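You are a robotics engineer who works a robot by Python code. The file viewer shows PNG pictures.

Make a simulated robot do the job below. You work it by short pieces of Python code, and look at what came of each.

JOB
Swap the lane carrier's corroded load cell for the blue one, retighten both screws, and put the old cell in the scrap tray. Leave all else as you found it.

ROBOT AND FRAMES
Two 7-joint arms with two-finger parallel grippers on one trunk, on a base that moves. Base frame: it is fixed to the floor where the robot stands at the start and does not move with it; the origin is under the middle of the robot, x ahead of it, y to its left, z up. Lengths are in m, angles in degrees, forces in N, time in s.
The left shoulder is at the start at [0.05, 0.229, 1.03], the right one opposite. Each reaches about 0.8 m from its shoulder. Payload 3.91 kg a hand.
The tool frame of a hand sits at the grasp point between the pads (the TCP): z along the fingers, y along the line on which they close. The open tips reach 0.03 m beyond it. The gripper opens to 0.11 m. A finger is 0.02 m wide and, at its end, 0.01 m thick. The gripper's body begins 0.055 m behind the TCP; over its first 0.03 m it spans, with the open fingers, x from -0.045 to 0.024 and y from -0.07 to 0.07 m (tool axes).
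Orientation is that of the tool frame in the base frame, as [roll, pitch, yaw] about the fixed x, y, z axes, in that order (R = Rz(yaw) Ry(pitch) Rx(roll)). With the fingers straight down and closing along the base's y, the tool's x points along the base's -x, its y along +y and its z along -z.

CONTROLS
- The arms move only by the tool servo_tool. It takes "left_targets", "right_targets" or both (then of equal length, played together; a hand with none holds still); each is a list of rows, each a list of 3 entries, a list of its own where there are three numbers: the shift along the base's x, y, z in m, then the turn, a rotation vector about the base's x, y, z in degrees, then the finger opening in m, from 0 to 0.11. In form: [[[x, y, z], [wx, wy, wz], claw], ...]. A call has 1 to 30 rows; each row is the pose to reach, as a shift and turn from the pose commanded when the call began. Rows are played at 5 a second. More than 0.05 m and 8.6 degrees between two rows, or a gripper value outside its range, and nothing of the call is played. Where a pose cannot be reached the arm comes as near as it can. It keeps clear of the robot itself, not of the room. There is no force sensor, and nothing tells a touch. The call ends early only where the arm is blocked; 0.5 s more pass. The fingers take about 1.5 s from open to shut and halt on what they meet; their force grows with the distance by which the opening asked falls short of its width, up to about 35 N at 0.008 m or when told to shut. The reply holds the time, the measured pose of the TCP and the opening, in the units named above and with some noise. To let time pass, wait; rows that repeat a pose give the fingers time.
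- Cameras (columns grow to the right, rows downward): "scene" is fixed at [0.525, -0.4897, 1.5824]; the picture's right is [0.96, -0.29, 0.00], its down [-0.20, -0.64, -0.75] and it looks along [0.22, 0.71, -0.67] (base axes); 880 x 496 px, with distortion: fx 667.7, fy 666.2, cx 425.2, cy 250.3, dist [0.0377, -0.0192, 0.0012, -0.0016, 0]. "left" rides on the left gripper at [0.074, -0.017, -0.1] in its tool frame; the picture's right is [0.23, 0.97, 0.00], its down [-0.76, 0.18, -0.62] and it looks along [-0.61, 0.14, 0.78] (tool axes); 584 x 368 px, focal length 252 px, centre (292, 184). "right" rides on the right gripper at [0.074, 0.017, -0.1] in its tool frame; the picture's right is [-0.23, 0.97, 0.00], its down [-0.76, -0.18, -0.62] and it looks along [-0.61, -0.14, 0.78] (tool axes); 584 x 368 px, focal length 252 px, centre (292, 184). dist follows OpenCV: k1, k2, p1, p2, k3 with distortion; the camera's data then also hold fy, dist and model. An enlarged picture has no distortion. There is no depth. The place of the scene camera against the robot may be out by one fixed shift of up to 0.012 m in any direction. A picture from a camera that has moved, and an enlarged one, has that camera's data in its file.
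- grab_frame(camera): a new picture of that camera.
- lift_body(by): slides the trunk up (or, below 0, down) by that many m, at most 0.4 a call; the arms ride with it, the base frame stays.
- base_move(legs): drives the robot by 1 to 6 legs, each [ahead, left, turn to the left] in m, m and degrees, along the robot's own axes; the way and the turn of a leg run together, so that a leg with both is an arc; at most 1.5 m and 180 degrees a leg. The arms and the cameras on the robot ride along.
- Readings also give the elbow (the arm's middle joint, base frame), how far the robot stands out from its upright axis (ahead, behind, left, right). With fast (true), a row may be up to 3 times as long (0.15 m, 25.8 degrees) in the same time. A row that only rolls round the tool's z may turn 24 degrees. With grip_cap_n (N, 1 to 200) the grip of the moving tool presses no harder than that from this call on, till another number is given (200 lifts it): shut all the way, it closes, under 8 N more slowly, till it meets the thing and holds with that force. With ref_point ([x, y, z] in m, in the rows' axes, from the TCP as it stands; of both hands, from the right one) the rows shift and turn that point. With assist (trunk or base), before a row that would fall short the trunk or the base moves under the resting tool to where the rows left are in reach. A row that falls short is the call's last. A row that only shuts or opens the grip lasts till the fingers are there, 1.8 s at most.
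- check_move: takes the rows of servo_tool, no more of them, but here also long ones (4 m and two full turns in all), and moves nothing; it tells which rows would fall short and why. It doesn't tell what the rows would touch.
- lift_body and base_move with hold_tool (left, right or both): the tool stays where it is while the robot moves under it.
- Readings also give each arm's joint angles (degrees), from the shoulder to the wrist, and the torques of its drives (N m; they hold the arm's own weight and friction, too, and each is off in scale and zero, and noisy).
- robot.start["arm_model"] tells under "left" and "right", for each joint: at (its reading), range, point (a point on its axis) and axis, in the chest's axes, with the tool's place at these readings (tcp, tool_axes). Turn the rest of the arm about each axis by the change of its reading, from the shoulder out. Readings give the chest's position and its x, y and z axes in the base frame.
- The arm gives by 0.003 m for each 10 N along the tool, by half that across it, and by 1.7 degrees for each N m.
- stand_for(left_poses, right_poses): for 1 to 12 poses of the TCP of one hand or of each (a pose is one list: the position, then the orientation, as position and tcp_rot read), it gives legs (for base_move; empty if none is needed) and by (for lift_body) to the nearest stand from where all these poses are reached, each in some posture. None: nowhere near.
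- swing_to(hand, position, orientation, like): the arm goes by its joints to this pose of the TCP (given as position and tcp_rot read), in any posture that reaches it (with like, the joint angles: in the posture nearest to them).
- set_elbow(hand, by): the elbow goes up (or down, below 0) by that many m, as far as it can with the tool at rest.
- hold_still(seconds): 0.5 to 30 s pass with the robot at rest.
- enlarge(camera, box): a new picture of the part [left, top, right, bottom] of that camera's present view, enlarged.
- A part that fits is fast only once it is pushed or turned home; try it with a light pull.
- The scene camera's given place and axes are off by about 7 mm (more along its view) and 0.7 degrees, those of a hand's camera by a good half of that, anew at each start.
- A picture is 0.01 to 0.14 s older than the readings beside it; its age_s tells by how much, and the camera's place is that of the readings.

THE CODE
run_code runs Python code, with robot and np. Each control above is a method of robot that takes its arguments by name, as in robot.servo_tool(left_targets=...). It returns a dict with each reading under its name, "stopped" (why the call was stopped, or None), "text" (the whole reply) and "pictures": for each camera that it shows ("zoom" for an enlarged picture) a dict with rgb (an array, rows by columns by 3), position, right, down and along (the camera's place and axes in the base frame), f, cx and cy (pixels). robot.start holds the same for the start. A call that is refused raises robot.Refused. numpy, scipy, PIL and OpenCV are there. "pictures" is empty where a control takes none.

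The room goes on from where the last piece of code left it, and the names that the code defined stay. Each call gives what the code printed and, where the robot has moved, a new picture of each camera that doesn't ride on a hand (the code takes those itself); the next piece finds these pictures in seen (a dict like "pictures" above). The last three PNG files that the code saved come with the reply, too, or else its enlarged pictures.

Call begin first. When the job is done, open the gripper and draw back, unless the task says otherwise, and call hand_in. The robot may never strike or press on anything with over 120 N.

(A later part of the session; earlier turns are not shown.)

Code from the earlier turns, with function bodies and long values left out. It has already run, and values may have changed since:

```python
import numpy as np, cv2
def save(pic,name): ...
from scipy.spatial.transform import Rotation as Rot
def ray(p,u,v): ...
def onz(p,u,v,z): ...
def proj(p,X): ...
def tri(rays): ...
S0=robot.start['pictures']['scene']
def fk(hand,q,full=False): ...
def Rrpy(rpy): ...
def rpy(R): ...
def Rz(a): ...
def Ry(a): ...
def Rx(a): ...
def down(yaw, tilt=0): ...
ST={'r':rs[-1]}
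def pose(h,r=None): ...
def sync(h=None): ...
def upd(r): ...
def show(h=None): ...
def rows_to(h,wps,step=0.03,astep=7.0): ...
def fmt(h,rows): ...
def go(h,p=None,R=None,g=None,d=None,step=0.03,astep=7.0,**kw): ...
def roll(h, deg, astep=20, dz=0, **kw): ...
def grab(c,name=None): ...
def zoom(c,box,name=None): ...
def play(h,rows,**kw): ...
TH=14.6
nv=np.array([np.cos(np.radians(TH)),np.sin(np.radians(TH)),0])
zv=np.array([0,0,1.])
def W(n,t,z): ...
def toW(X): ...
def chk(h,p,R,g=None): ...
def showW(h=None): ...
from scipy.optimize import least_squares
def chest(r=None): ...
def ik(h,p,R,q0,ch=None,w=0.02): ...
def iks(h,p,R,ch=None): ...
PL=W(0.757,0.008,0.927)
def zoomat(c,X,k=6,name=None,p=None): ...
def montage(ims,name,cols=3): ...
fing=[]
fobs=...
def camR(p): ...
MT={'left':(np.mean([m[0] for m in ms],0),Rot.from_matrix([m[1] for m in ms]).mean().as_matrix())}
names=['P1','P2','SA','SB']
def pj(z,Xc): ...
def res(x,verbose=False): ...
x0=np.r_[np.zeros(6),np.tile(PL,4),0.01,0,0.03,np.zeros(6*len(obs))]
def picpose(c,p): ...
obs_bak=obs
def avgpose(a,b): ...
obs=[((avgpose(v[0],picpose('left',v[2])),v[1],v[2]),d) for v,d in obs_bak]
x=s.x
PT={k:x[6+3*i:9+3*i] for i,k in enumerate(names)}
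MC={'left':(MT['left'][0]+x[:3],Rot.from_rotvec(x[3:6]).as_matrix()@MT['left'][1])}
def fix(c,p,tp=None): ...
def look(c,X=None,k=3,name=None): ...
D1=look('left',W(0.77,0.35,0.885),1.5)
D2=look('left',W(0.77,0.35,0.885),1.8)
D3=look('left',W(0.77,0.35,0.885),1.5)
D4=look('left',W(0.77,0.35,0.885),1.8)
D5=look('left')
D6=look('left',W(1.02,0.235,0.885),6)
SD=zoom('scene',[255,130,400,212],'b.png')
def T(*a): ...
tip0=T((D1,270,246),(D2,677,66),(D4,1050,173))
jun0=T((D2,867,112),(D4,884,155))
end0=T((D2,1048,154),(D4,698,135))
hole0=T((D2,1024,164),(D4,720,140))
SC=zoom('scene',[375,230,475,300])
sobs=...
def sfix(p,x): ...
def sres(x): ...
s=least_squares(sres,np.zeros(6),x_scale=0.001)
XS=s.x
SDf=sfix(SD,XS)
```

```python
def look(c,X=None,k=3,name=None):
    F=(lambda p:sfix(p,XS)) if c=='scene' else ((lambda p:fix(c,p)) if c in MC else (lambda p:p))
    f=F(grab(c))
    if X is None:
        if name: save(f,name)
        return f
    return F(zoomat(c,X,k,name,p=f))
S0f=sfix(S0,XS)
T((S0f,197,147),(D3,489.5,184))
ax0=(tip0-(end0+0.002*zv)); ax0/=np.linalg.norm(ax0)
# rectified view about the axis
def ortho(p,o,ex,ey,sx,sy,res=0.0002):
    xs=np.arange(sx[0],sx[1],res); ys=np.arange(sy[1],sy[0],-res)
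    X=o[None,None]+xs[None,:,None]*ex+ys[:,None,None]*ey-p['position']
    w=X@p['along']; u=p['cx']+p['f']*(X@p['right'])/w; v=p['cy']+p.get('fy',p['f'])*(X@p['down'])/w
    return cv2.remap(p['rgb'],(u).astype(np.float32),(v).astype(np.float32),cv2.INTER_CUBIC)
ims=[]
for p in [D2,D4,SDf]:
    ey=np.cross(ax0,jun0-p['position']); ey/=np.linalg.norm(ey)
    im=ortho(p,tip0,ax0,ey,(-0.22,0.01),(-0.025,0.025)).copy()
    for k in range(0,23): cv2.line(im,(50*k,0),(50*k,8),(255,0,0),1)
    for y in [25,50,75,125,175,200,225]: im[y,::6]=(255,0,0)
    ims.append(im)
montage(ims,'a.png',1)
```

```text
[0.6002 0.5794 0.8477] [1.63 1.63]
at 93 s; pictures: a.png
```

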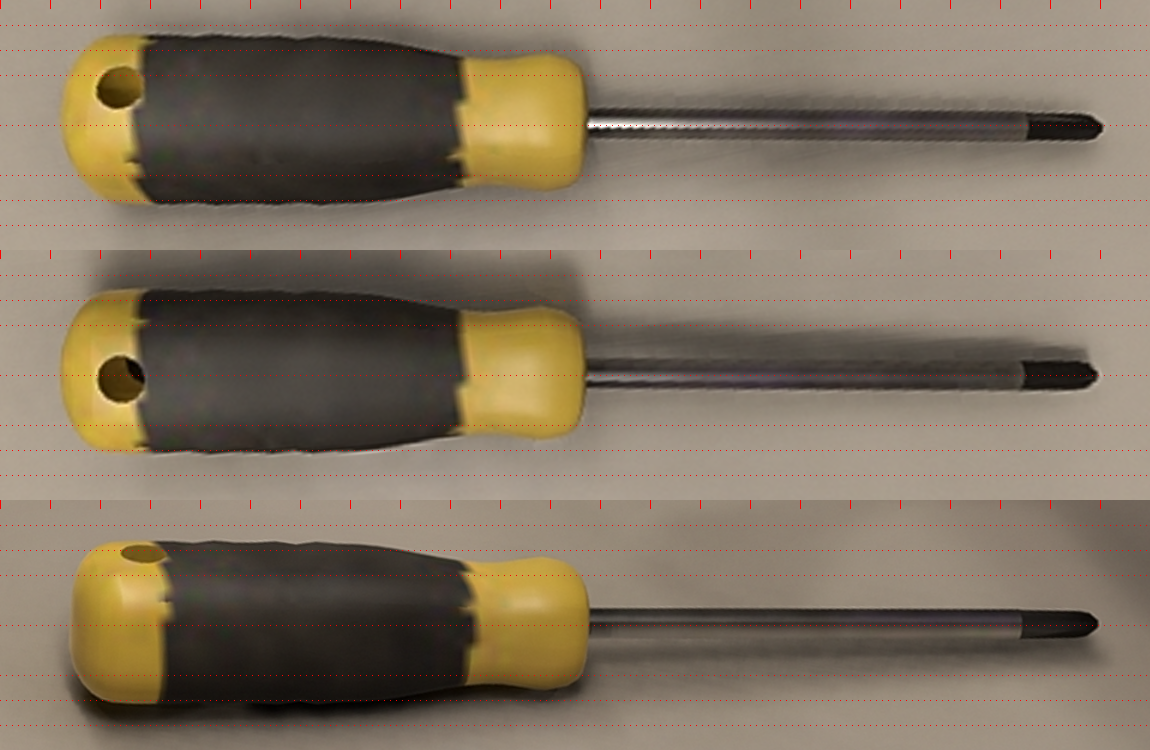

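```python
go('left',W(0.76,0.36,1.04),down(5.2))
go('right',W(0.66,-0.30,1.08),down(TH-20)); showW('right')
viewsR=[]
for (n,t,z,yaw,tilt) in [(0.77,-0.01,1.03,0,0),(0.76,0.0,1.0,0,25),(0.77,0.0,1.0,-45,0),(0.77,0.0,1.0,-90,0),(0.77,-0.01,1.0,-90,-25),(0.78,0.0,1.0,-135,0),(0.785,0.0,1.0,-180,0),(0.775,0.0,1.0,-225,0),(0.77,0.0,1.0,-265,0)]:
    go('right',W(n,t,z),down(TH+yaw,tilt),astep=8); upd(robot.hold_still(seconds=0.5)); showW('right')
    f=grab('right'); zz=zoomat('right',W(0.77,0.005,0.92),2.6,p=f)
    viewsR.append((pose('right'),f,zz))
montage([v[2] for v in viewsR],'a.png')
```

```text
right W [ 0.6603 -0.3014  1.0785] [-179.9, 0.1, 174.8] gap 0.1098 q [128.5, 77.9, -121.0, 116.0, -80.3, 92.8, -124.2] err mm [ 0.3 -1.4 -1.5]
right W [ 0.77   -0.0118  1.0298] [179.8, -0.1, -165.4] gap 0.1098 q [107.3, 22.6, -111.2, 90.9, -73.7, 75.8, -117.0] err mm [-0.  -1.8 -0.2]
right W [0.7595 0.0008 0.9992] [-179.9, 25.1, -165.1] gap 0.1098 q [111.1, 22.2, -120.3, 111.2, -106.5, 62.0, -86.5] err mm [-0.5  0.8 -0.8]
right W [0.7702 0.0002 1.0001] [-179.8, 0.2, 149.8] gap 0.1098 q [104.2, 19.9, -112.9, 89.2, -75.8, 72.9, -71.1] err mm [0.2 0.2 0.1]
right W [0.7699 0.0005 1.    ] [-179.8, 0.1, 104.6] gap 0.1098 q [106.3, 18.9, -116.2, 89.1, -73.1, 70.4, -26.6] err mm [-0.1  0.5  0. ]
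right W [ 0.7717 -0.0117  1.    ] [179.8, -24.9, 104.6] gap 0.1098 q [98.4, 35.7, -108.4, 95.6, -68.8, 55.6, -38.6] err mm [ 1.7 -1.7  0. ]
right W [0.781  0.0009 1.0012] [179.9, -0.1, 59.6] gap 0.1098 q [108.5, 16.9, -119.9, 86.7, -69.5, 68.0, 15.8] err mm [1.  0.9 1.2]
right W [ 0.7858 -0.0009  0.9997] [179.9, 0.1, 14.8] gap 0.1098 q [111.3, 14.5, -125.0, 85.0, -64.3, 64.7, 57.6] err mm [ 0.8 -0.9 -0.3]
right W [ 0.7766 -0.0002  0.9996] [-179.9, 0.1, -30.4] gap 0.1098 q [114.7, 13.6, -128.7, 88.0, -61.2, 61.5, 103.3] err mm [ 1.6 -0.2 -0.4]
right W [ 0.7711 -0.0009  0.9999] [-180.0, -0.1, -70.3] gap 0.1098 q [116.2, 12.9, -130.8, 89.5, -59.7, 59.4, 143.3] err mm [ 1.1 -0.9 -0.1]
at 115 s; pictures: scene, a.png
```

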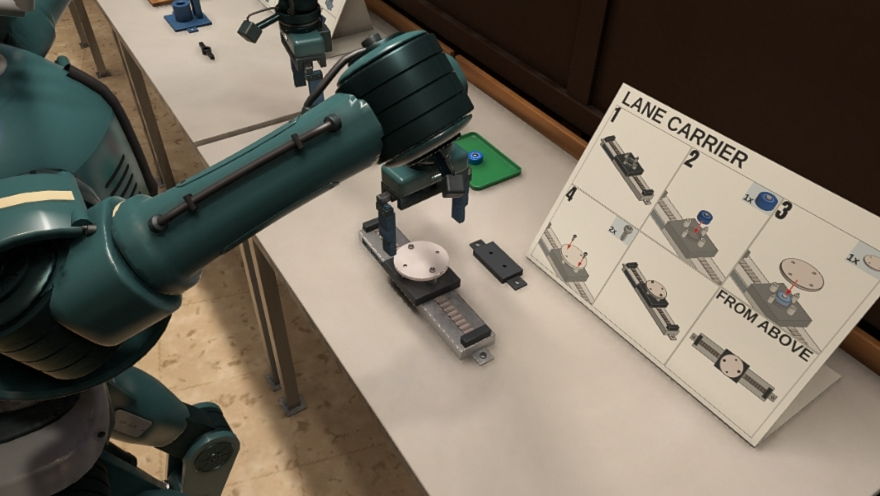

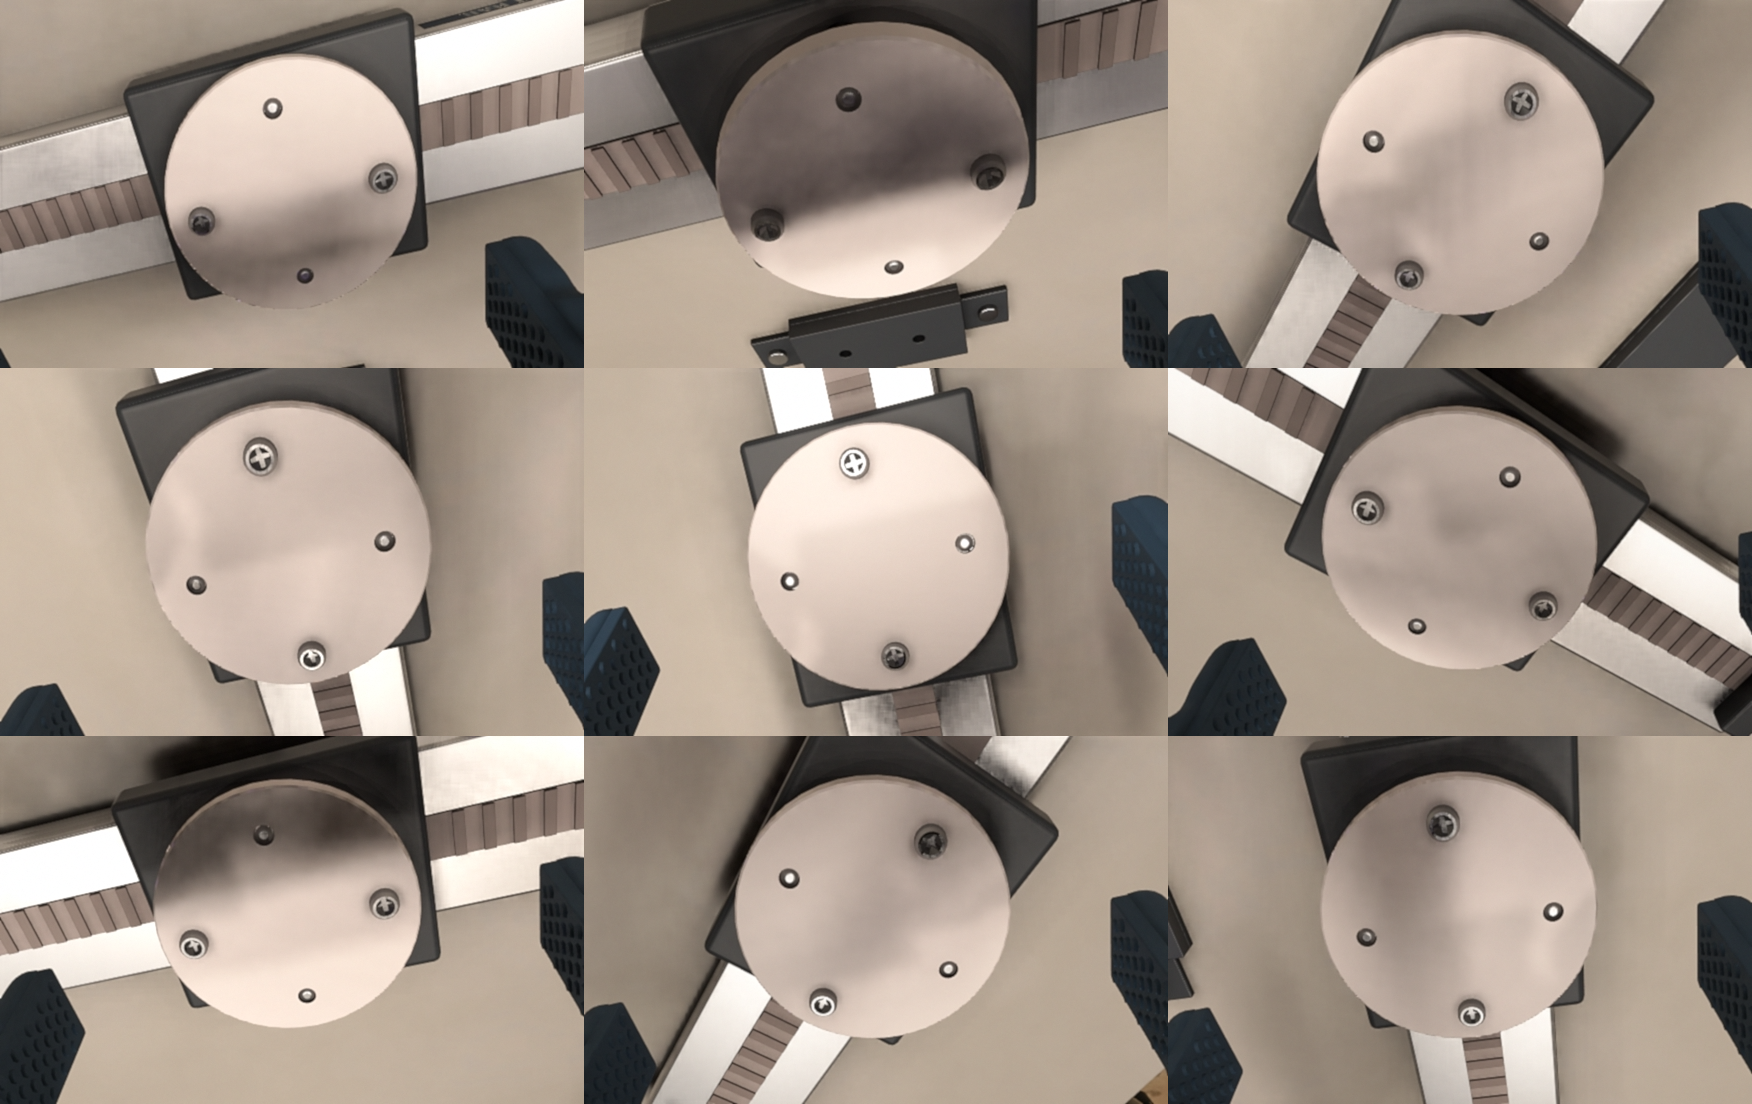

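```python
PK=W(0.895,0.0,0.872)
go('right',W(0.78,0.0,1.0),down(TH-265)); roll('right',-175); 
go('right',W(0.85,0.0,0.99),down(TH-90)); upd(robot.hold_still(seconds=0.5)); showW('right')
f=grab('right'); K1=(pose('right'),f,zoomat('right',PK,3,p=f))
go('right',W(0.85,0.0,0.99),down(TH,10),astep=8); upd(robot.hold_still(seconds=0.5)); showW('right')
f=grab('right'); K2=(pose('right'),f,zoomat('right',PK,3,p=f))
K3=look('scene',PK,6)
go('right',W(0.76,-0.22,1.0),down(TH-20))
fingR=[]
for g in [0.11,0.06,0.03,0.0]:
    go('right',g=g); upd(robot.hold_still(seconds=0.5))
    zz=zoom('right',[150,60,430,236]) if g>0.1 else zoom('right',[200,80,380,194])
    fingR.append((pose('right'),ST['r']['right_finger_gap'],zz)); print(ST['r']['right_finger_gap'])
montage([v[2] for v in fingR],'b.png',2); montage([K1[2],K2[2]],'a.png',2); save(K3,'c.png')
```

```text
right W [ 0.8524 -0.0012  0.9897] [179.8, 0.2, 104.3] gap 0.1098 q [97.8, 11.7, -111.1, 63.6, -74.4, 76.4, -41.4] err mm [ 2.4 -1.2 -0.3]
right W [ 0.8516 -0.0008  0.9889] [180.0, 10.3, -165.5] gap 0.1098 q [98.6, 16.5, -110.1, 75.8, -86.4, 69.6, -121.1] err mm [ 1.6 -0.8 -1.1]
0.1098
0.06
0.0298
0.0
at 130 s; pictures: scene, b.png, a.png, c.png
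```

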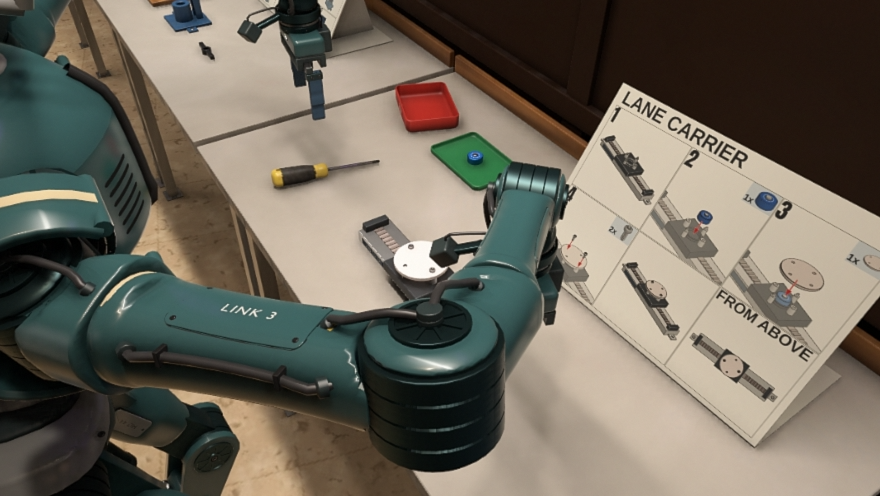

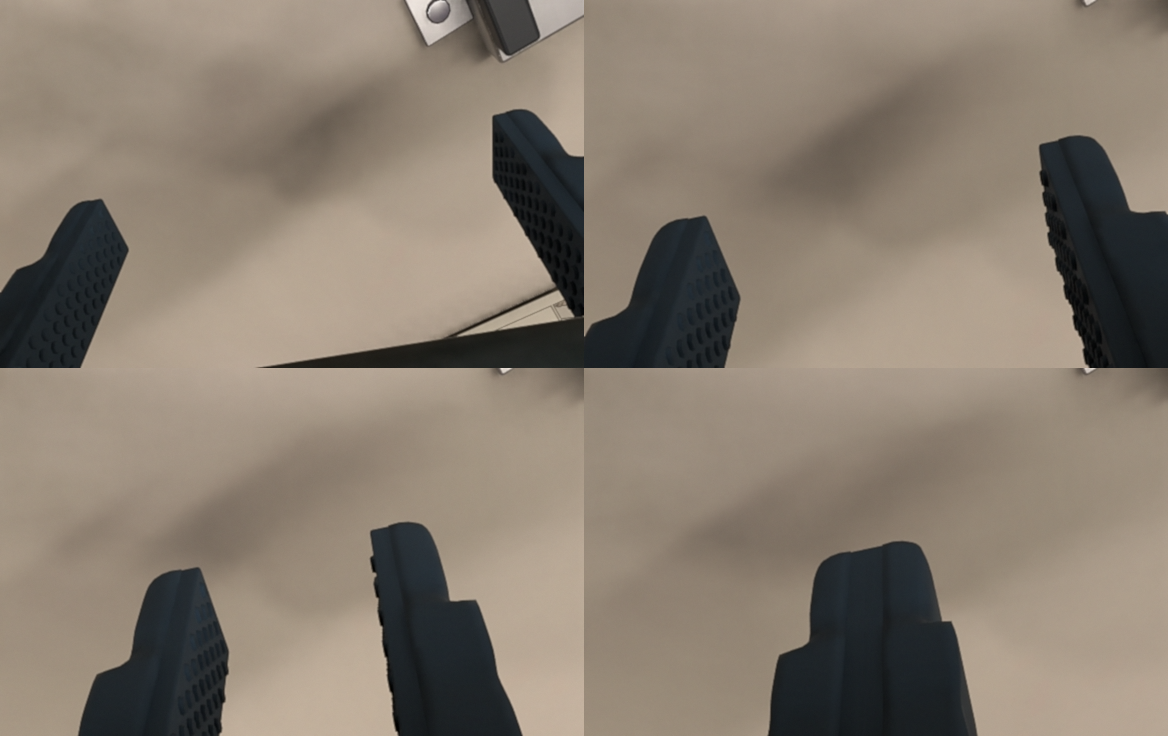

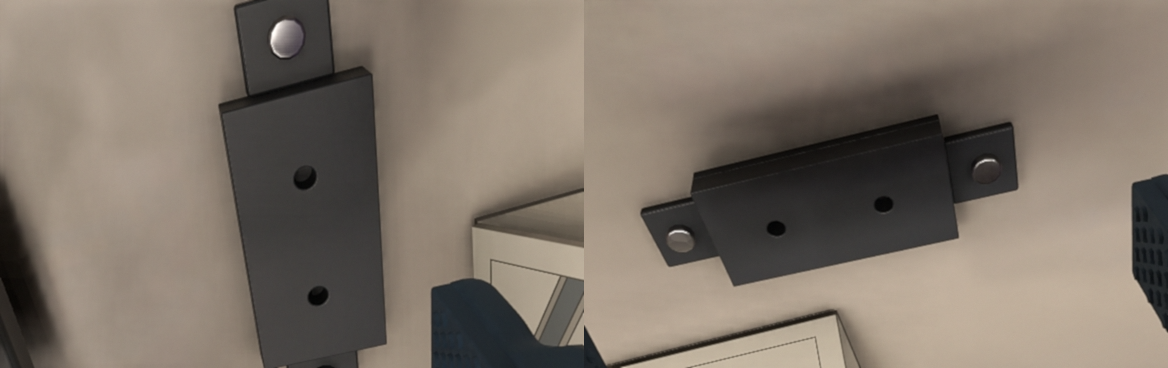

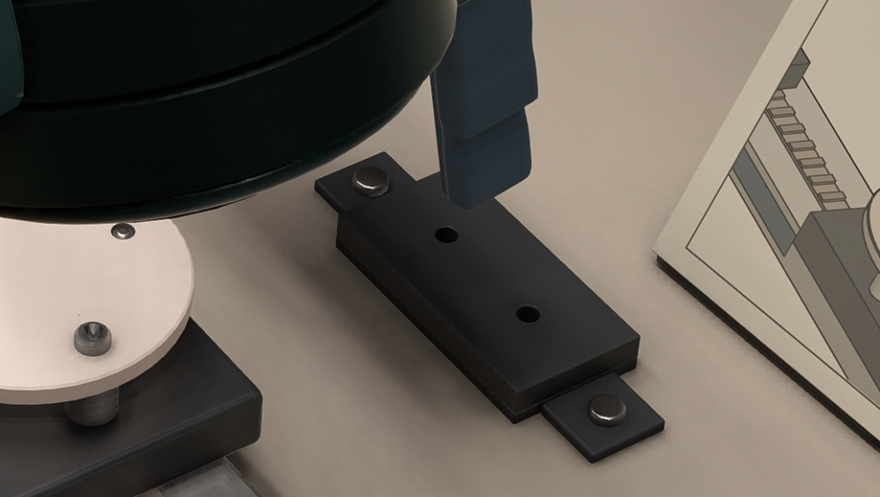

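```python
ms=[(v[0][1].T@(v[2]['position']-v[0][0]),v[0][1].T@camR(v[2])) for v in viewsR]
MT['right']=(np.array([0.074,0.0172,-0.1]),Rot.from_matrix([m[1] for m in ms]).mean().as_matrix())
print(np.mean([m[0] for m in ms],0),MT['right'][1])
oR=[dict(P1=(272.5,107.5),P2=(305,275.5),SA=(201,223),SB=(383.5,180)),
dict(P1=(848.5,99.5),P2=(894,267),SA=(767,229),SB=(990,177)),
dict(P1=(1373.5,141),P2=(1539,240.5),SA=(1409,277),SB=(1522,102.5)),
dict(P1=(196,584.5),P2=(384.5,541),SA=(312,659),SB=(260,458)),
dict(P1=(789.5,581),P2=(965,543.5),SA=(895,657),SB=(853.5,463)),
dict(P1=(1417,626),P2=(1509.5,477),SA=(1544,608),SB=(1367,509)),
dict(P1=(307,995.5),P2=(263.5,834.5),SA=(385,907),SB=(193,946.5)),
dict(P1=(948.5,969.5),P2=(789,878),SA=(932,843),SB=(822.5,1005)),
dict(P1=(1553,911.5),P2=(1366.5,937),SA=(1442.5,825),SB=(1471.5,1015.5))]
obsR=[((avgpose(v[0],picpose('right',v[2])),v[1],v[2]),d) for v,d in zip(viewsR,oR)]
fobsR=[(0,-1,1,(101,199)),(0,-1,-1,(129,250)),(0,1,1,(493,115)),(0,1,-1,(493,178)),(1,-1,1,(706,215)),(1,-1,-1,(740,298)),(1,1,1,(1039,144)),(2,-1,1,(199,567)),(2,-1,-1,(229,654)),(2,1,1,(371,531))]
def res2(x,h,obs,fobs,fing,verbose=False):
    t=MT[h][0]+x[:3]; Rm=Rot.from_rotvec(x[3:6]).as_matrix()@MT[h][1]
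    pts=x[6:18].reshape(4,3); ft=x[18:21]; nu=x[21:].reshape(-1,6); out=[]
    for (v,d),n in zip(obs,nu):
        p,R=v[0]; p=p+n[:3]; R=Rot.from_rotvec(n[3:]).as_matrix()@R
        for k,uv in d.items():
            Xc=Rm.T@(R.T@(pts[names.index(k)]-p)-t)
            out+=list((pj(v[2],Xc)-np.array([uv[0]%584,uv[1]%368]))/0.8)
    for i,sy,sx,uv in fobs:
        X=np.array([sx*ft[0],sy*(fing[i][1]/2+ft[1]),ft[2]])
        out+=list((pj(fing[i][2],Rm.T@(X-t))-np.array([uv[0]%584,uv[1]%368]))/1.2)
    if verbose: print(np.round(out,1))
    return np.r_[out,(nu[:,:3]/0.0005).ravel(),(nu[:,3:]/np.radians(0.08)).ravel(),x[:3]/0.005,x[3:6]/np.radians(0.5),(ft[2]-0.03)/0.0004]
xr0=np.r_[np.zeros(6),np.tile(PL,4),0.01,0,0.03,np.zeros(6*len(obsR))]
s=least_squares(res2,xr0,x_scale=0.001,args=('right',obsR,fobsR,fingR)); xr=s.x; res2(xr,'right',obsR,fobsR,fingR,True)
print('mount',xr[:3]*1000,np.degrees(xr[3:6]),'finger',xr[18:21]); PTR={k:xr[6+3*i:9+3*i] for i,k in enumerate(names)}
for k in names: print(k,toW(PTR[k]),toW(PT[k]))
MC['right']=(MT['right'][0]+xr[:3],Rot.from_rotvec(xr[3:6]).as_matrix()@MT['right'][1])
K1f=fix('right',K1[2],avgpose(K1[0],picpose('right',K1[2]))); K2f=fix('right',K2[2],avgpose(K2[0],picpose('right',K2[2])))
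HB=T((K1f,304.5,177),(K2f,883.5,204.5),(K3,446,234)); HA=T((K1f,318,295.5),(K2f,775.5,228.5),(K3,527.5,314))
T((K2f,694,173),(K3,515,423)); T((K2f,692,192),(K3,516,393)); T((K2f,838,310),(K3,653,251))
```

```text
[ 0.0737  0.0173 -0.1003] [[-0.2265 -0.7615 -0.6073]
 [ 0.974  -0.1767 -0.1417]
 [ 0.0006 -0.6236  0.7818]]
[-0.2  0.1 -0.1 -0.2 -0.5 -0.2  0.8 -0.4  0.1 -0.5 -0.   0.2  0.1  0.6
 -0.5 -0.2  0.5 -0.2 -0.2 -0.3 -0.4  0.4  0.   0.3  0.5  0.6  0.3 -0.
 -0.2 -1.   0.4  0.   0.1  0.2 -0.2 -0.5 -0.3  0.5  0.1 -0.5  0.  -0.1
  0.6 -0.5 -0.6  0.5 -0.   0.5 -0.2  0.2  0.3  0.6  0.2 -1.  -0.2  0.2
  0.4  0.2  0.2 -0.1 -0.5  0.1  0.1 -0.1 -0.3  0.3 -0.   0.1  0.2  0.1
 -0.3 -0.2  0.3 -0.4  0.1  0.  -0.3  0.3 -0.1  0.6 -0.8  0.4  0.1  0.7
  0.7  0.3  0.2 -0.1  0.  -1.2 -0.5 -0.4]
mount [ 1.7548  1.0532 -2.1477] [-0.1392  0.4309  0.1089] finger [0.0097 0.0009 0.0301]
P1 [0.742  0.005  0.9189] [0.7416 0.0053 0.9195]
P2 [0.7981 0.0053 0.9188] [0.7975 0.0054 0.9198]
SA [ 0.7702 -0.025   0.9221] [ 0.7697 -0.0246  0.9227]
SB [0.77   0.0353 0.9221] [0.7695 0.0353 0.923 ]
[0.8998 0.0038 0.8718] [0.52 0.56 0.16]
[ 0.8999 -0.0322  0.8717] [0.49 0.55 0.16]
[ 0.8806 -0.0543  0.8606] [0.2 0.2]
[ 0.8803 -0.0538  0.8714] [0.08 0.08]
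[ 0.9487 -0.0232  0.8633] [0.91 0.91]
at 130 s; pictures: none, as the robot has not moved
```

```python
def settle(h,p=None,R=None,tol=0.0012):
    upd(robot.hold_still(seconds=0.5))
jun0=W(0.7754,0.3477,0.870); end0=W(0.672,0.3646,0.8755)
ax0=(tip0-end0)/np.linalg.norm(tip0-end0); yaw0=np.degrees(np.arctan2(ax0[1],ax0[0])); print(yaw0,np.degrees(np.arcsin(ax0[2])))
G0=tip0-0.120*ax0; print(toW(G0))
RG0=down(yaw0,-3.0); print(RG0[:,0],ax0)
pG0=G0-RG0[:,2]*0.0225
go('right',W(0.66,-0.36,1.03),down(TH-40),g=0.06)
go('left',pG0+0.04*zv,RG0,g=0.055); upd(robot.hold_still(seconds=.5)); showW('left')
E1=look('left',G0,2,'a.png'); print(proj(E1,G0),proj(E1,tip0),proj(E1,jun0))
```

```text
5.213686611600453 -3.1412208195637485
[0.7583 0.3503 0.8707]
[-0.9945 -0.0907  0.0523] [ 0.9944  0.0907 -0.0548]
left W [0.7592 0.3495 0.9332] [179.8, -3.0, -174.9] gap 0.0548 q [98.2, 50.5, -117.3, 95.3, -84.9, 71.3, -146.8] err mm [-0.3 -0.6  0. ]
[292.7287 183.7318] [238.9622 405.0456] [282.815  227.0046]
at 133 s; pictures: scene, a.png
```

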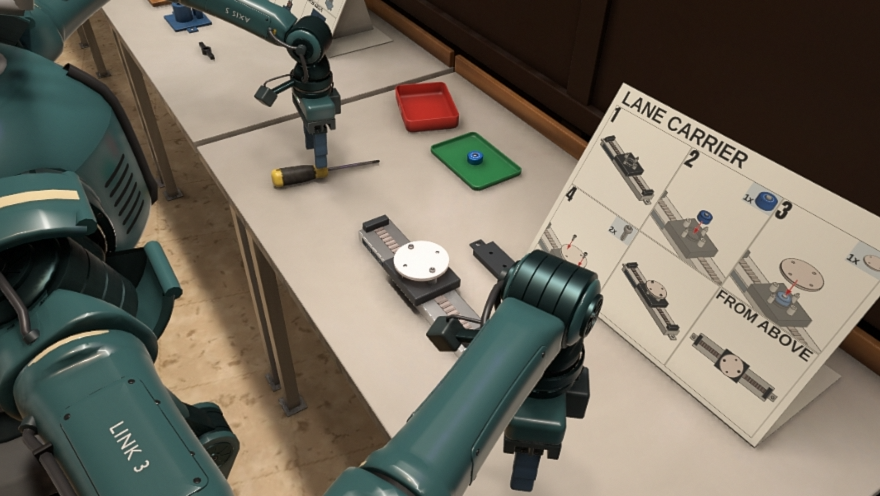

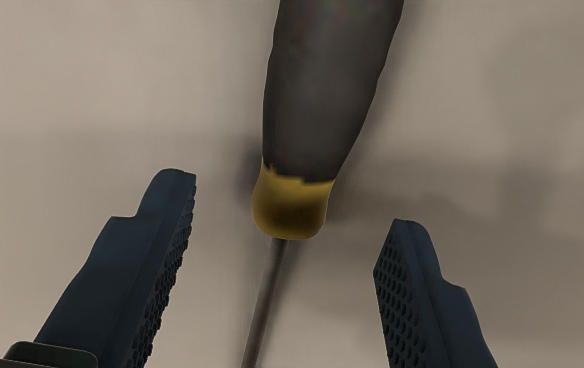

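```python
go('left',pG0,RG0,step=0.01); showW('left')
go('left',g=0.0); upd(robot.hold_still(seconds=.5)); showW('left')
E2=look('left',G0,1.5); E2s=look('scene',G0,4)
pG0_read=pose('left')
go('left',d=[0,0,0.06],step=0.01); showW('left')
E3=look('left',G0+0.06*zv,1.5); E3s=look('scene',G0+0.06*zv,4)
montage([E2,E3],'a.png',2); montage([E2s,E3s],'b.png',2)
```

```text
left W [0.7603 0.3487 0.8942] [179.8, -3.0, -174.9] gap 0.0548 q [94.0, 48.3, -119.4, 92.4, -86.6, 66.1, -146.8] err mm [ 0.8 -1.4  1. ]
left W [0.7607 0.3491 0.8942] [179.8, -3.0, -174.9] gap 0.0263 q [94.0, 48.3, -119.4, 92.4, -86.6, 66.1, -146.9] err mm [ 1.2 -1.   1. ]
left W [0.759  0.3502 0.9529] [179.8, -3.0, -174.9] gap 0.0263 q [100.2, 51.2, -116.6, 96.2, -83.8, 73.5, -146.9] err mm [-0.5  0.1 -0.3]
at 137 s; pictures: scene, a.png, b.png
```

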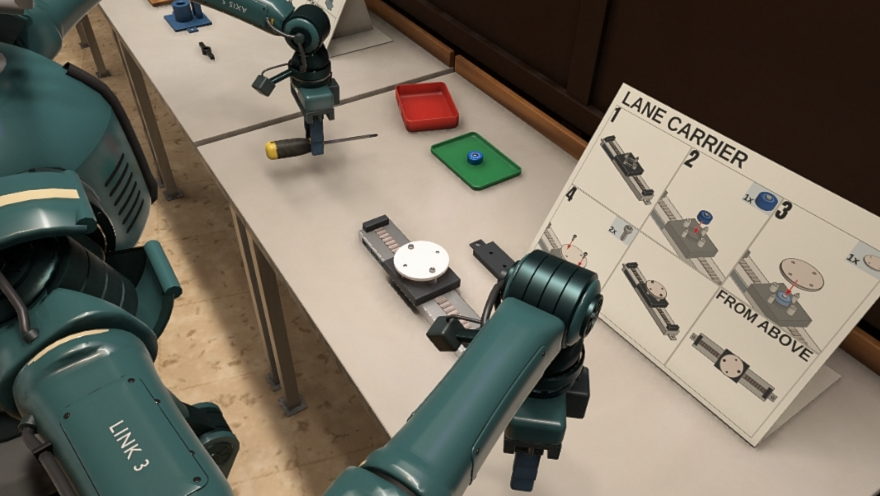

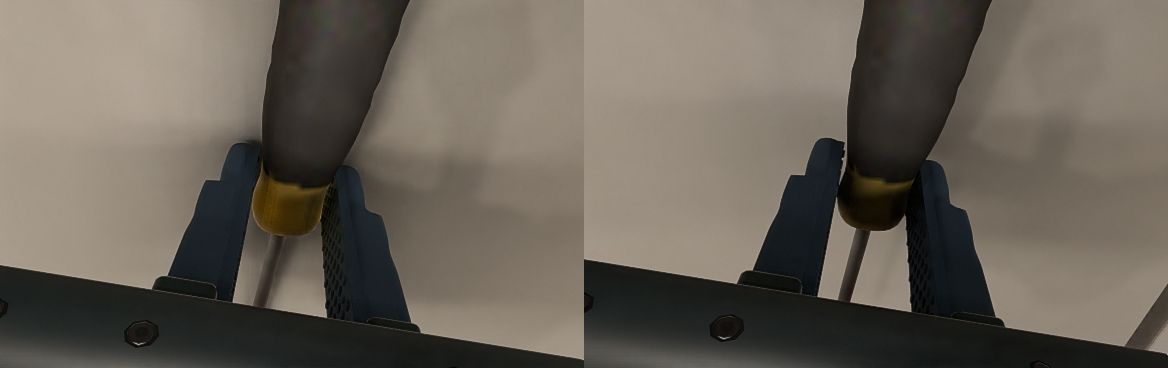

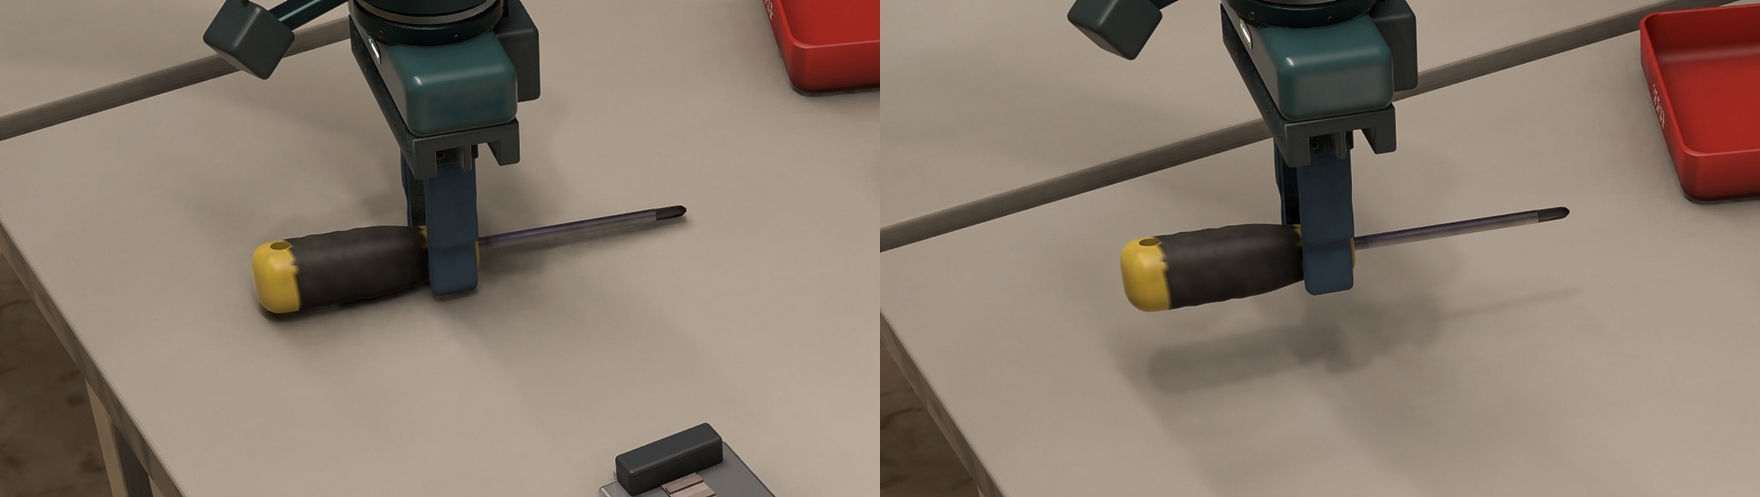

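```python
def hand_over_poses(N,a,sgn=1,yaw=90):
    RL=down(TH+yaw,-a); pL=N-RL[:,2]*0.0215
    z=-RL[:,0]; y=sgn*RL[:,2]; RR=np.array([np.cross(y,z),y,z]).T
    return pL,RL,N-0.05*z,RR
for N in [W(0.74,0.12,1.06),W(0.74,0.16,1.03)]:
  for a in [30,45,55]:
    for sgn in [1,-1]:
        pL,RL,pR,RR=hand_over_poses(N,a,sgn)
        ql=ik('left',pL,RL,np.array([95,40,-100,90,-80,60,-20.])); qr=ik('right',pR,RR,np.array([95,40,-100,90,-80,60,-100. if RR[:,0]@nv<0 else 70.]))
        print(toW(N),a,sgn,'camside',round(RR[:,0]@nv),np.round(ql[0]),round(ql[1],2),round(ql[2]),'|',np.round(qr[0]),round(qr[1],2),round(qr[2]),qr[3])
```

```text
[0.74 0.12 1.06] 30 1 camside 1 [ 90.  41. -85. 104. -74.  68. -29.] 0.0 40 | [ 68.  37. -68. 103. -72.  50.  51.] 0.0 41 [ 0.5786 -0.3352  1.1238]
[0.74 0.12 1.06] 30 -1 camside -1 [ 90.  41. -85. 104. -74.  68. -29.] 0.0 40 | [  59.   33.  -55.  103.  -80.   59. -126.] 0.0 41 [ 0.572  -0.3172  1.082 ]
[0.74 0.12 1.06] 45 1 camside 1 [ 78.  47. -75. 105. -70.  61. -38.] 0.0 39 | [ 82.  33. -77. 101. -76.  59.  63.] 0.0 43 [ 0.6055 -0.3139  1.1796]
[0.74 0.12 1.06] 45 -1 camside -1 [ 78.  47. -75. 105. -70.  61. -38.] 0.0 39 | [  79.   32.  -72.  101.  -79.   62. -116.] 0.0 43 [ 0.6052 -0.3103  1.1636]
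[0.74 0.12 1.06] 55 1 camside 1 [ 72.  50. -72. 105. -63.  54. -47.] 0.0 39 | [ 91.  28. -83.  98. -76.  64.  68.] 0.0 46 [ 0.6195 -0.2904  1.2183]
[0.74 0.12 1.06] 55 -1 camside -1 [ 72.  50. -72. 105. -63.  54. -47.] 0.0 39 | [  89.   28.  -81.   98.  -77.   66. -112.] 0.0 46 [ 0.62   -0.2894  1.2096]
[0.74 0.16 1.03] 30 1 camside 1 [ 85.  47. -84. 105. -76.  68. -34.] 0.0 39 | [ 69.  32. -75. 100. -74.  44.  52.] 0.0 44 [ 0.5941 -0.309   1.1196]
[0.74 0.16 1.03] 30 -1 camside -1 [ 85.  47. -84. 105. -76.  68. -34.] 0.0 39 | [  59.   28.  -61.  100.  -84.   54. -125.] 0.0 44 [ 0.5828 -0.293   1.0752]
[0.74 0.16 1.03] 45 1 camside 1 [ 73.  52. -74. 105. -69.  61. -46.] 0.0 39 | [ 79.  26. -78.  98. -82.  56.  66.] 0.0 46 [ 0.6186 -0.2819  1.16  ]
[0.74 0.16 1.03] 45 -1 camside -1 [ 73.  52. -74. 105. -69.  61. -46.] 0.0 39 | [  77.   26.  -76.   98.  -84.   58. -114.] 0.0 46 [ 0.6176 -0.2801  1.1512]
[0.74 0.16 1.03] 55 1 camside 1 [ 64.  54. -68. 104. -62.  57. -55.] 0.0 40 | [ 87.  22. -83.  95. -81.  62.  71.] 0.0 45 [ 0.6324 -0.257   1.1981]
[0.74 0.16 1.03] 55 -1 camside -1 [ 64.  54. -68. 104. -62.  57. -55.] 0.0 40 | [  86.   21.  -82.   95.  -82.   63. -109.] 0.0 44 [ 0.6323 -0.2564  1.1931]
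at 137 s; pictures: none, as the robot has not moved
```

```python
NH=W(0.74,0.14,1.05)
pHL,RHL,pHR,RHR=hand_over_poses(NH,50,-1)
go('left',W(0.75,0.30,1.08)); go('left',W(0.75,0.26,1.09),down(TH+90)); go('left',pHL,RHL); showW('left')
go('right',W(0.70,-0.20,1.14),down(TH-10),g=0.06)
go('right',pHR-0.09*RHR[:,2],RHR); upd(robot.hold_still(seconds=.5)); showW()
H1=look('right',NH,1.6); H2=look('left',NH,1.2); H3=look('scene',NH,3,'b.png')
montage([H1,H2],'a.png',2)
```

```text
left W [0.7399 0.1582 1.0636] [-179.9, -50.1, -75.6] gap 0.0263 q [96.6, 52.0, -102.6, 105.4, -47.8, 45.6, -56.4] err mm [-0.1  1.7 -0.2]
left W [0.7403 0.157  1.0646] [-179.9, -50.1, -75.5] gap 0.0263 q [96.5, 51.9, -102.7, 105.3, -47.9, 45.6, -56.4] err mm [0.3 0.5 0.8]
right W [0.7399 0.0506 1.1567] [140.0, 0.1, -165.6] gap 0.0602 q [105.5, 36.7, -93.4, 100.2, -57.0, 58.2, -121.6] err mm [-0.1  0.6 -0.5]
at 149 s; pictures: scene, b.png, a.png
```

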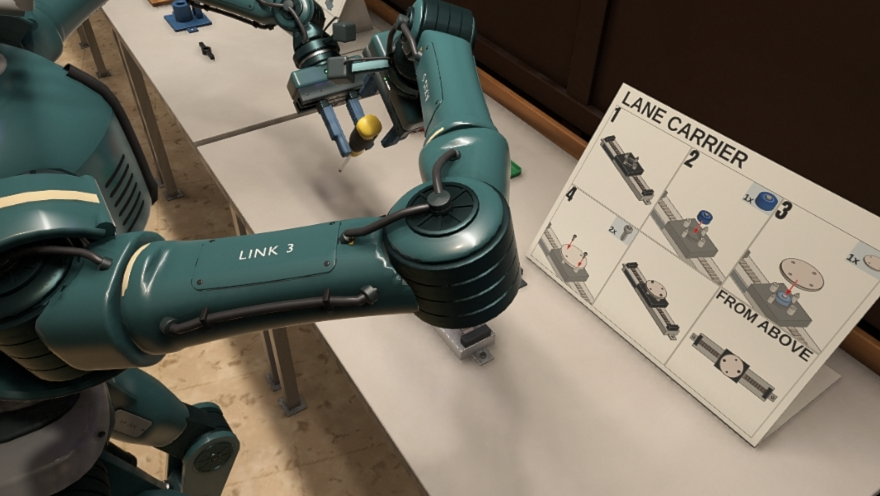

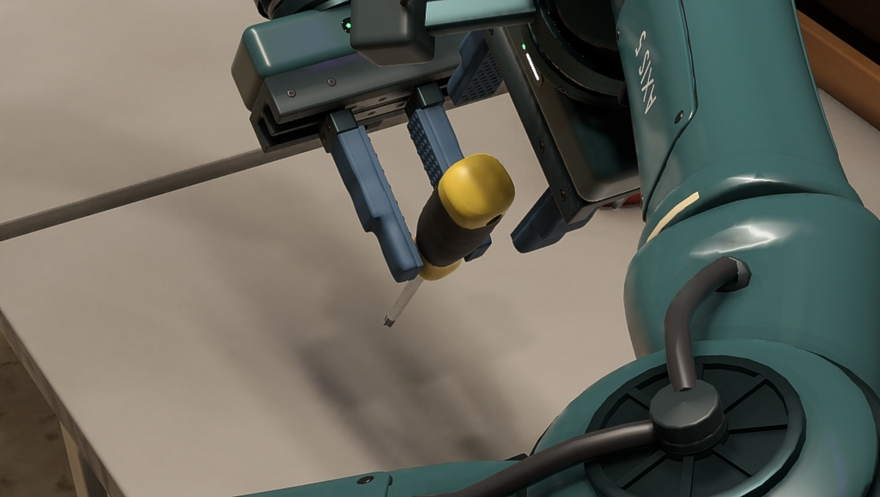

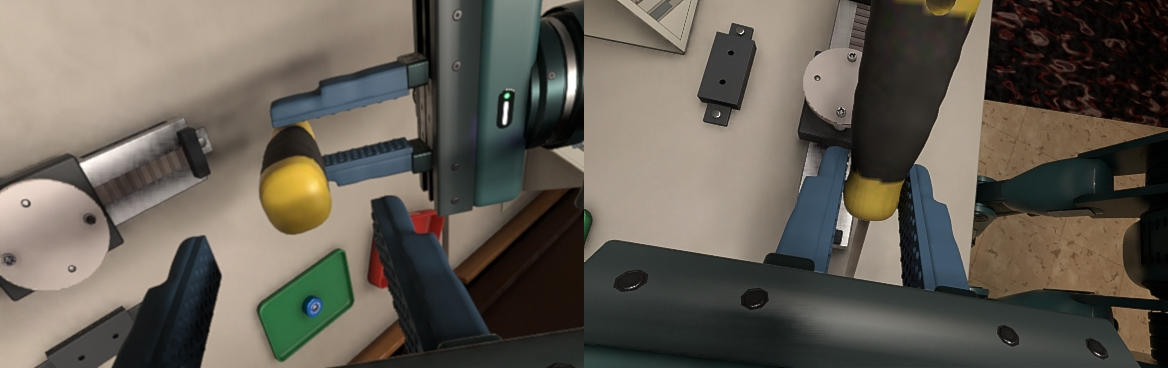

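```python
def draw(p,pts=(),lines=(),circles=(),col=(255,0,0),im=None):
    im=p['rgb'].copy() if im is None else im
    P=lambda X:tuple(int(round(c*16)) for c in proj(p,X))
    for X in pts: cv2.circle(im,P(X),24,col,-1,cv2.LINE_AA,4)
    for a,b in lines: cv2.line(im,P(a),P(b),col,1,cv2.LINE_AA,4)
    for c,n,r in circles:
        n=np.array(n,float)/np.linalg.norm(n); e1=np.cross(n,[0.3,0.9,0.1]);e1/=np.linalg.norm(e1);e2=np.cross(n,e1)
        cv2.polylines(im,[np.array([P(c+r*(np.cos(a)*e1+np.sin(a)*e2)) for a in np.linspace(0,2*np.pi,48)],np.int32)],True,col,1,cv2.LINE_AA,4)
    return im
go('right',pHR-0.055*RHR[:,2],RHR,step=0.01); upd(robot.hold_still(seconds=.5)); showW()
H1=look('right',NH,1.6); H2=look('left'); H3=look('scene',NH,4)
pr,Rr=H1['tcp']; zz=Rr[:,2]; o=pr+0.105*zz
f=lambda p:draw(p,[o+0.12*zz,o-0.087*zz,o+0.017*zz],[(o-0.087*zz,o+0.12*zz)],[(o-s*zz,zz,0.0165) for s in (0.078,0.03)]+[(o+0.01*zz,zz,0.0135)])
montage([f(H1),f(H2)],'a.png',2); save(f(H3),'b.png')
```

```text
left W [0.7404 0.157  1.0646] [-179.9, -50.1, -75.5] gap 0.0263 q [96.5, 51.9, -102.7, 105.3, -47.9, 45.6, -56.4] err mm [0.4 0.6 0.8]
right W [0.7408 0.0726 1.1311] [140.0, 0.1, -165.6] gap 0.0602 q [103.3, 33.5, -94.9, 100.3, -60.2, 54.4, -119.8] err mm [0.8 0.1 0.7]
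at 150 s; pictures: scene, a.png, b.png
```

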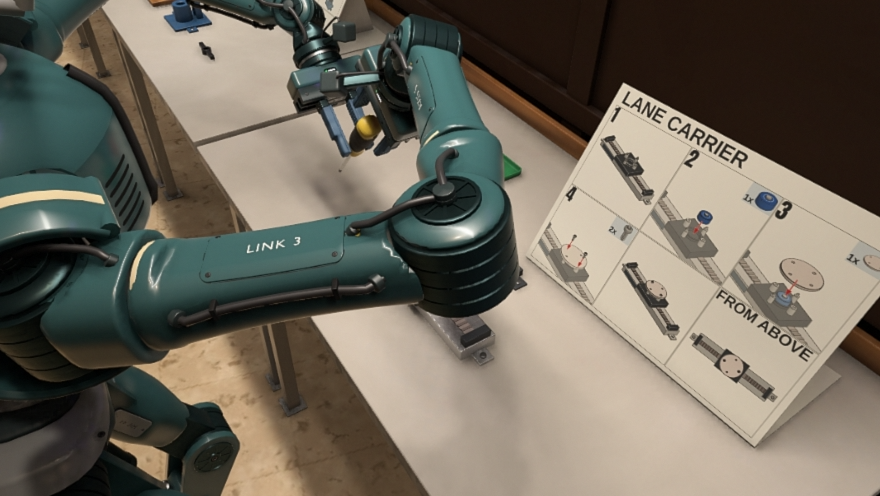

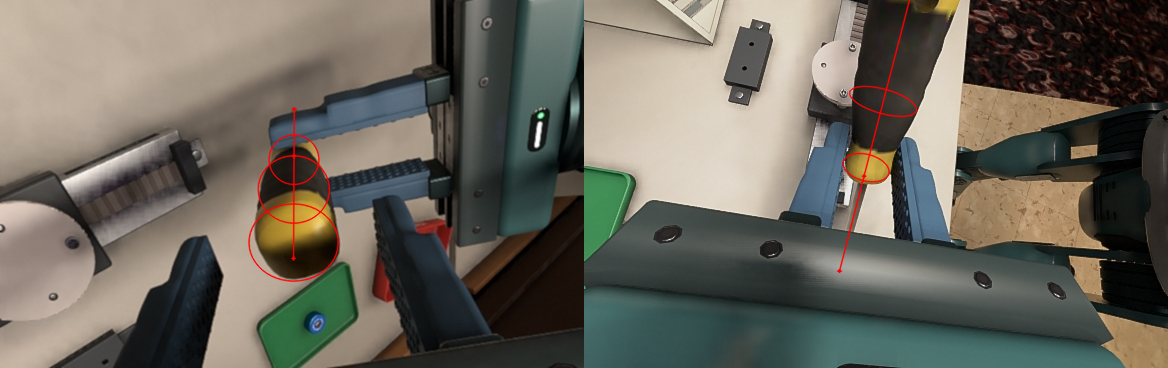

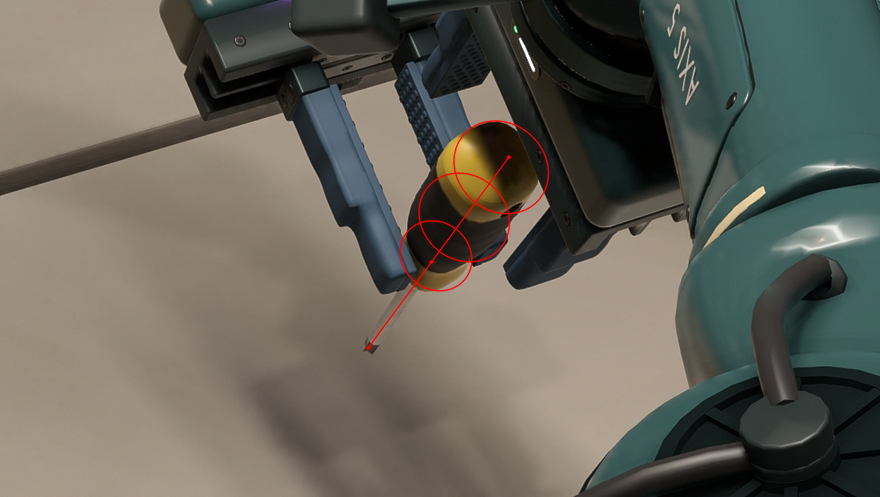

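```python
def axview(p,o,zz,s=(-0.10,0.13),w=0.025,res=0.0002):
    ey=np.cross(zz,o-p['position']); ey/=np.linalg.norm(ey)
    im=ortho(p,o,zz,ey,s,(-w,w),res).copy(); c=int(round(w/res))
    for k in range(0,im.shape[1],50): cv2.line(im,(k,0),(k,8),(255,0,0),1)
    for y in [-100,-75,-50,0,50,75,100]:
        if 0<=c+y<im.shape[0]: im[c+y,::6]=(255,0,0)
    print('up in view = ',toW(ey))
    return im
H2z=fix('left',zoom('left',[170,0,470,260]))
H1z=look('right',o-0.04*zz,3)
br=lambda im:(255*(im/255.)**0.6).astype(np.uint8)
montage([br(axview(p,o,zz)) for p in (H2z,H1z,H3)],'a.png',1); print(toW(Rr[:,0]),toW(Rr[:,1]))
```

```text
up in view =  [-0.9944  0.0829  0.0656]
up in view =  [-0.2349 -0.744  -0.6255]
up in view =  [ 0.5425 -0.6445 -0.5388]
[-1.      0.0025 -0.0019] [0.0007 0.7659 0.643 ]
at 150 s; pictures: a.png
```

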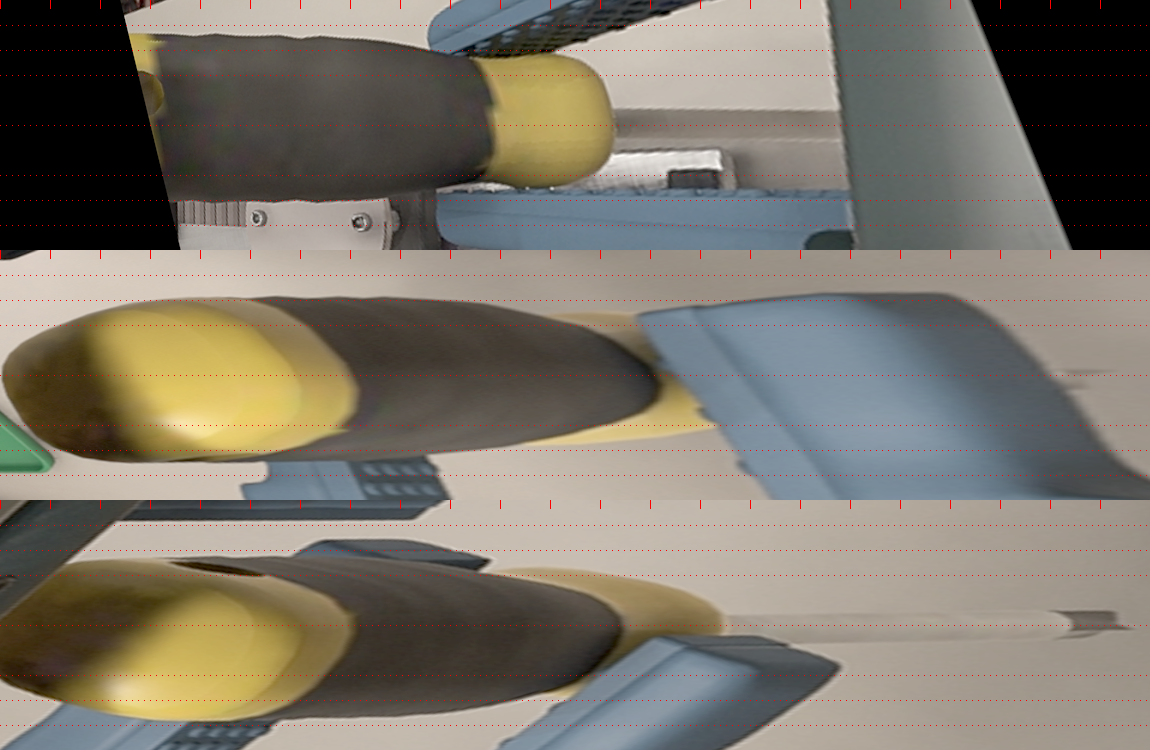

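```python
RHR2=RHR@Ry(-0.7)@Rx(0.4); pHR2=pHR+RHR@np.array([0.0012,0.001,0])
go('right',pHR2-0.055*RHR2[:,2],RHR2); go('right',pHR2,RHR2,step=0.01); upd(robot.hold_still(seconds=.5)); showW()
H2=look('left'); H1=look('right',NH,1.6)
H2z=fix('left',zoom('left',[170,0,470,260])); pr,Rr=H1['tcp']; zz=Rr[:,2]; o=pr+0.05*zz
montage([br(axview(p,o,zz)) for p in (H2z,H1)],'b.png',1)
montage([H1,H2],'a.png',2)
```

```text
left W [0.7404 0.157  1.0645] [-179.9, -50.1, -75.5] gap 0.0263 q [96.9, 51.9, -102.6, 105.4, -47.8, 45.8, -56.2] err mm [0.4 0.6 0.7]
right W [0.7404 0.109  1.0895] [140.3, 0.5, -166.0] gap 0.0602 q [101.4, 27.4, -99.4, 99.0, -64.3, 47.4, -116.5] err mm [1.6 0.4 0.6]
up in view =  [-0.9925  0.1019  0.0679]
up in view =  [-0.2376 -0.7449 -0.6235]
at 153 s; pictures: scene, b.png, a.png
```

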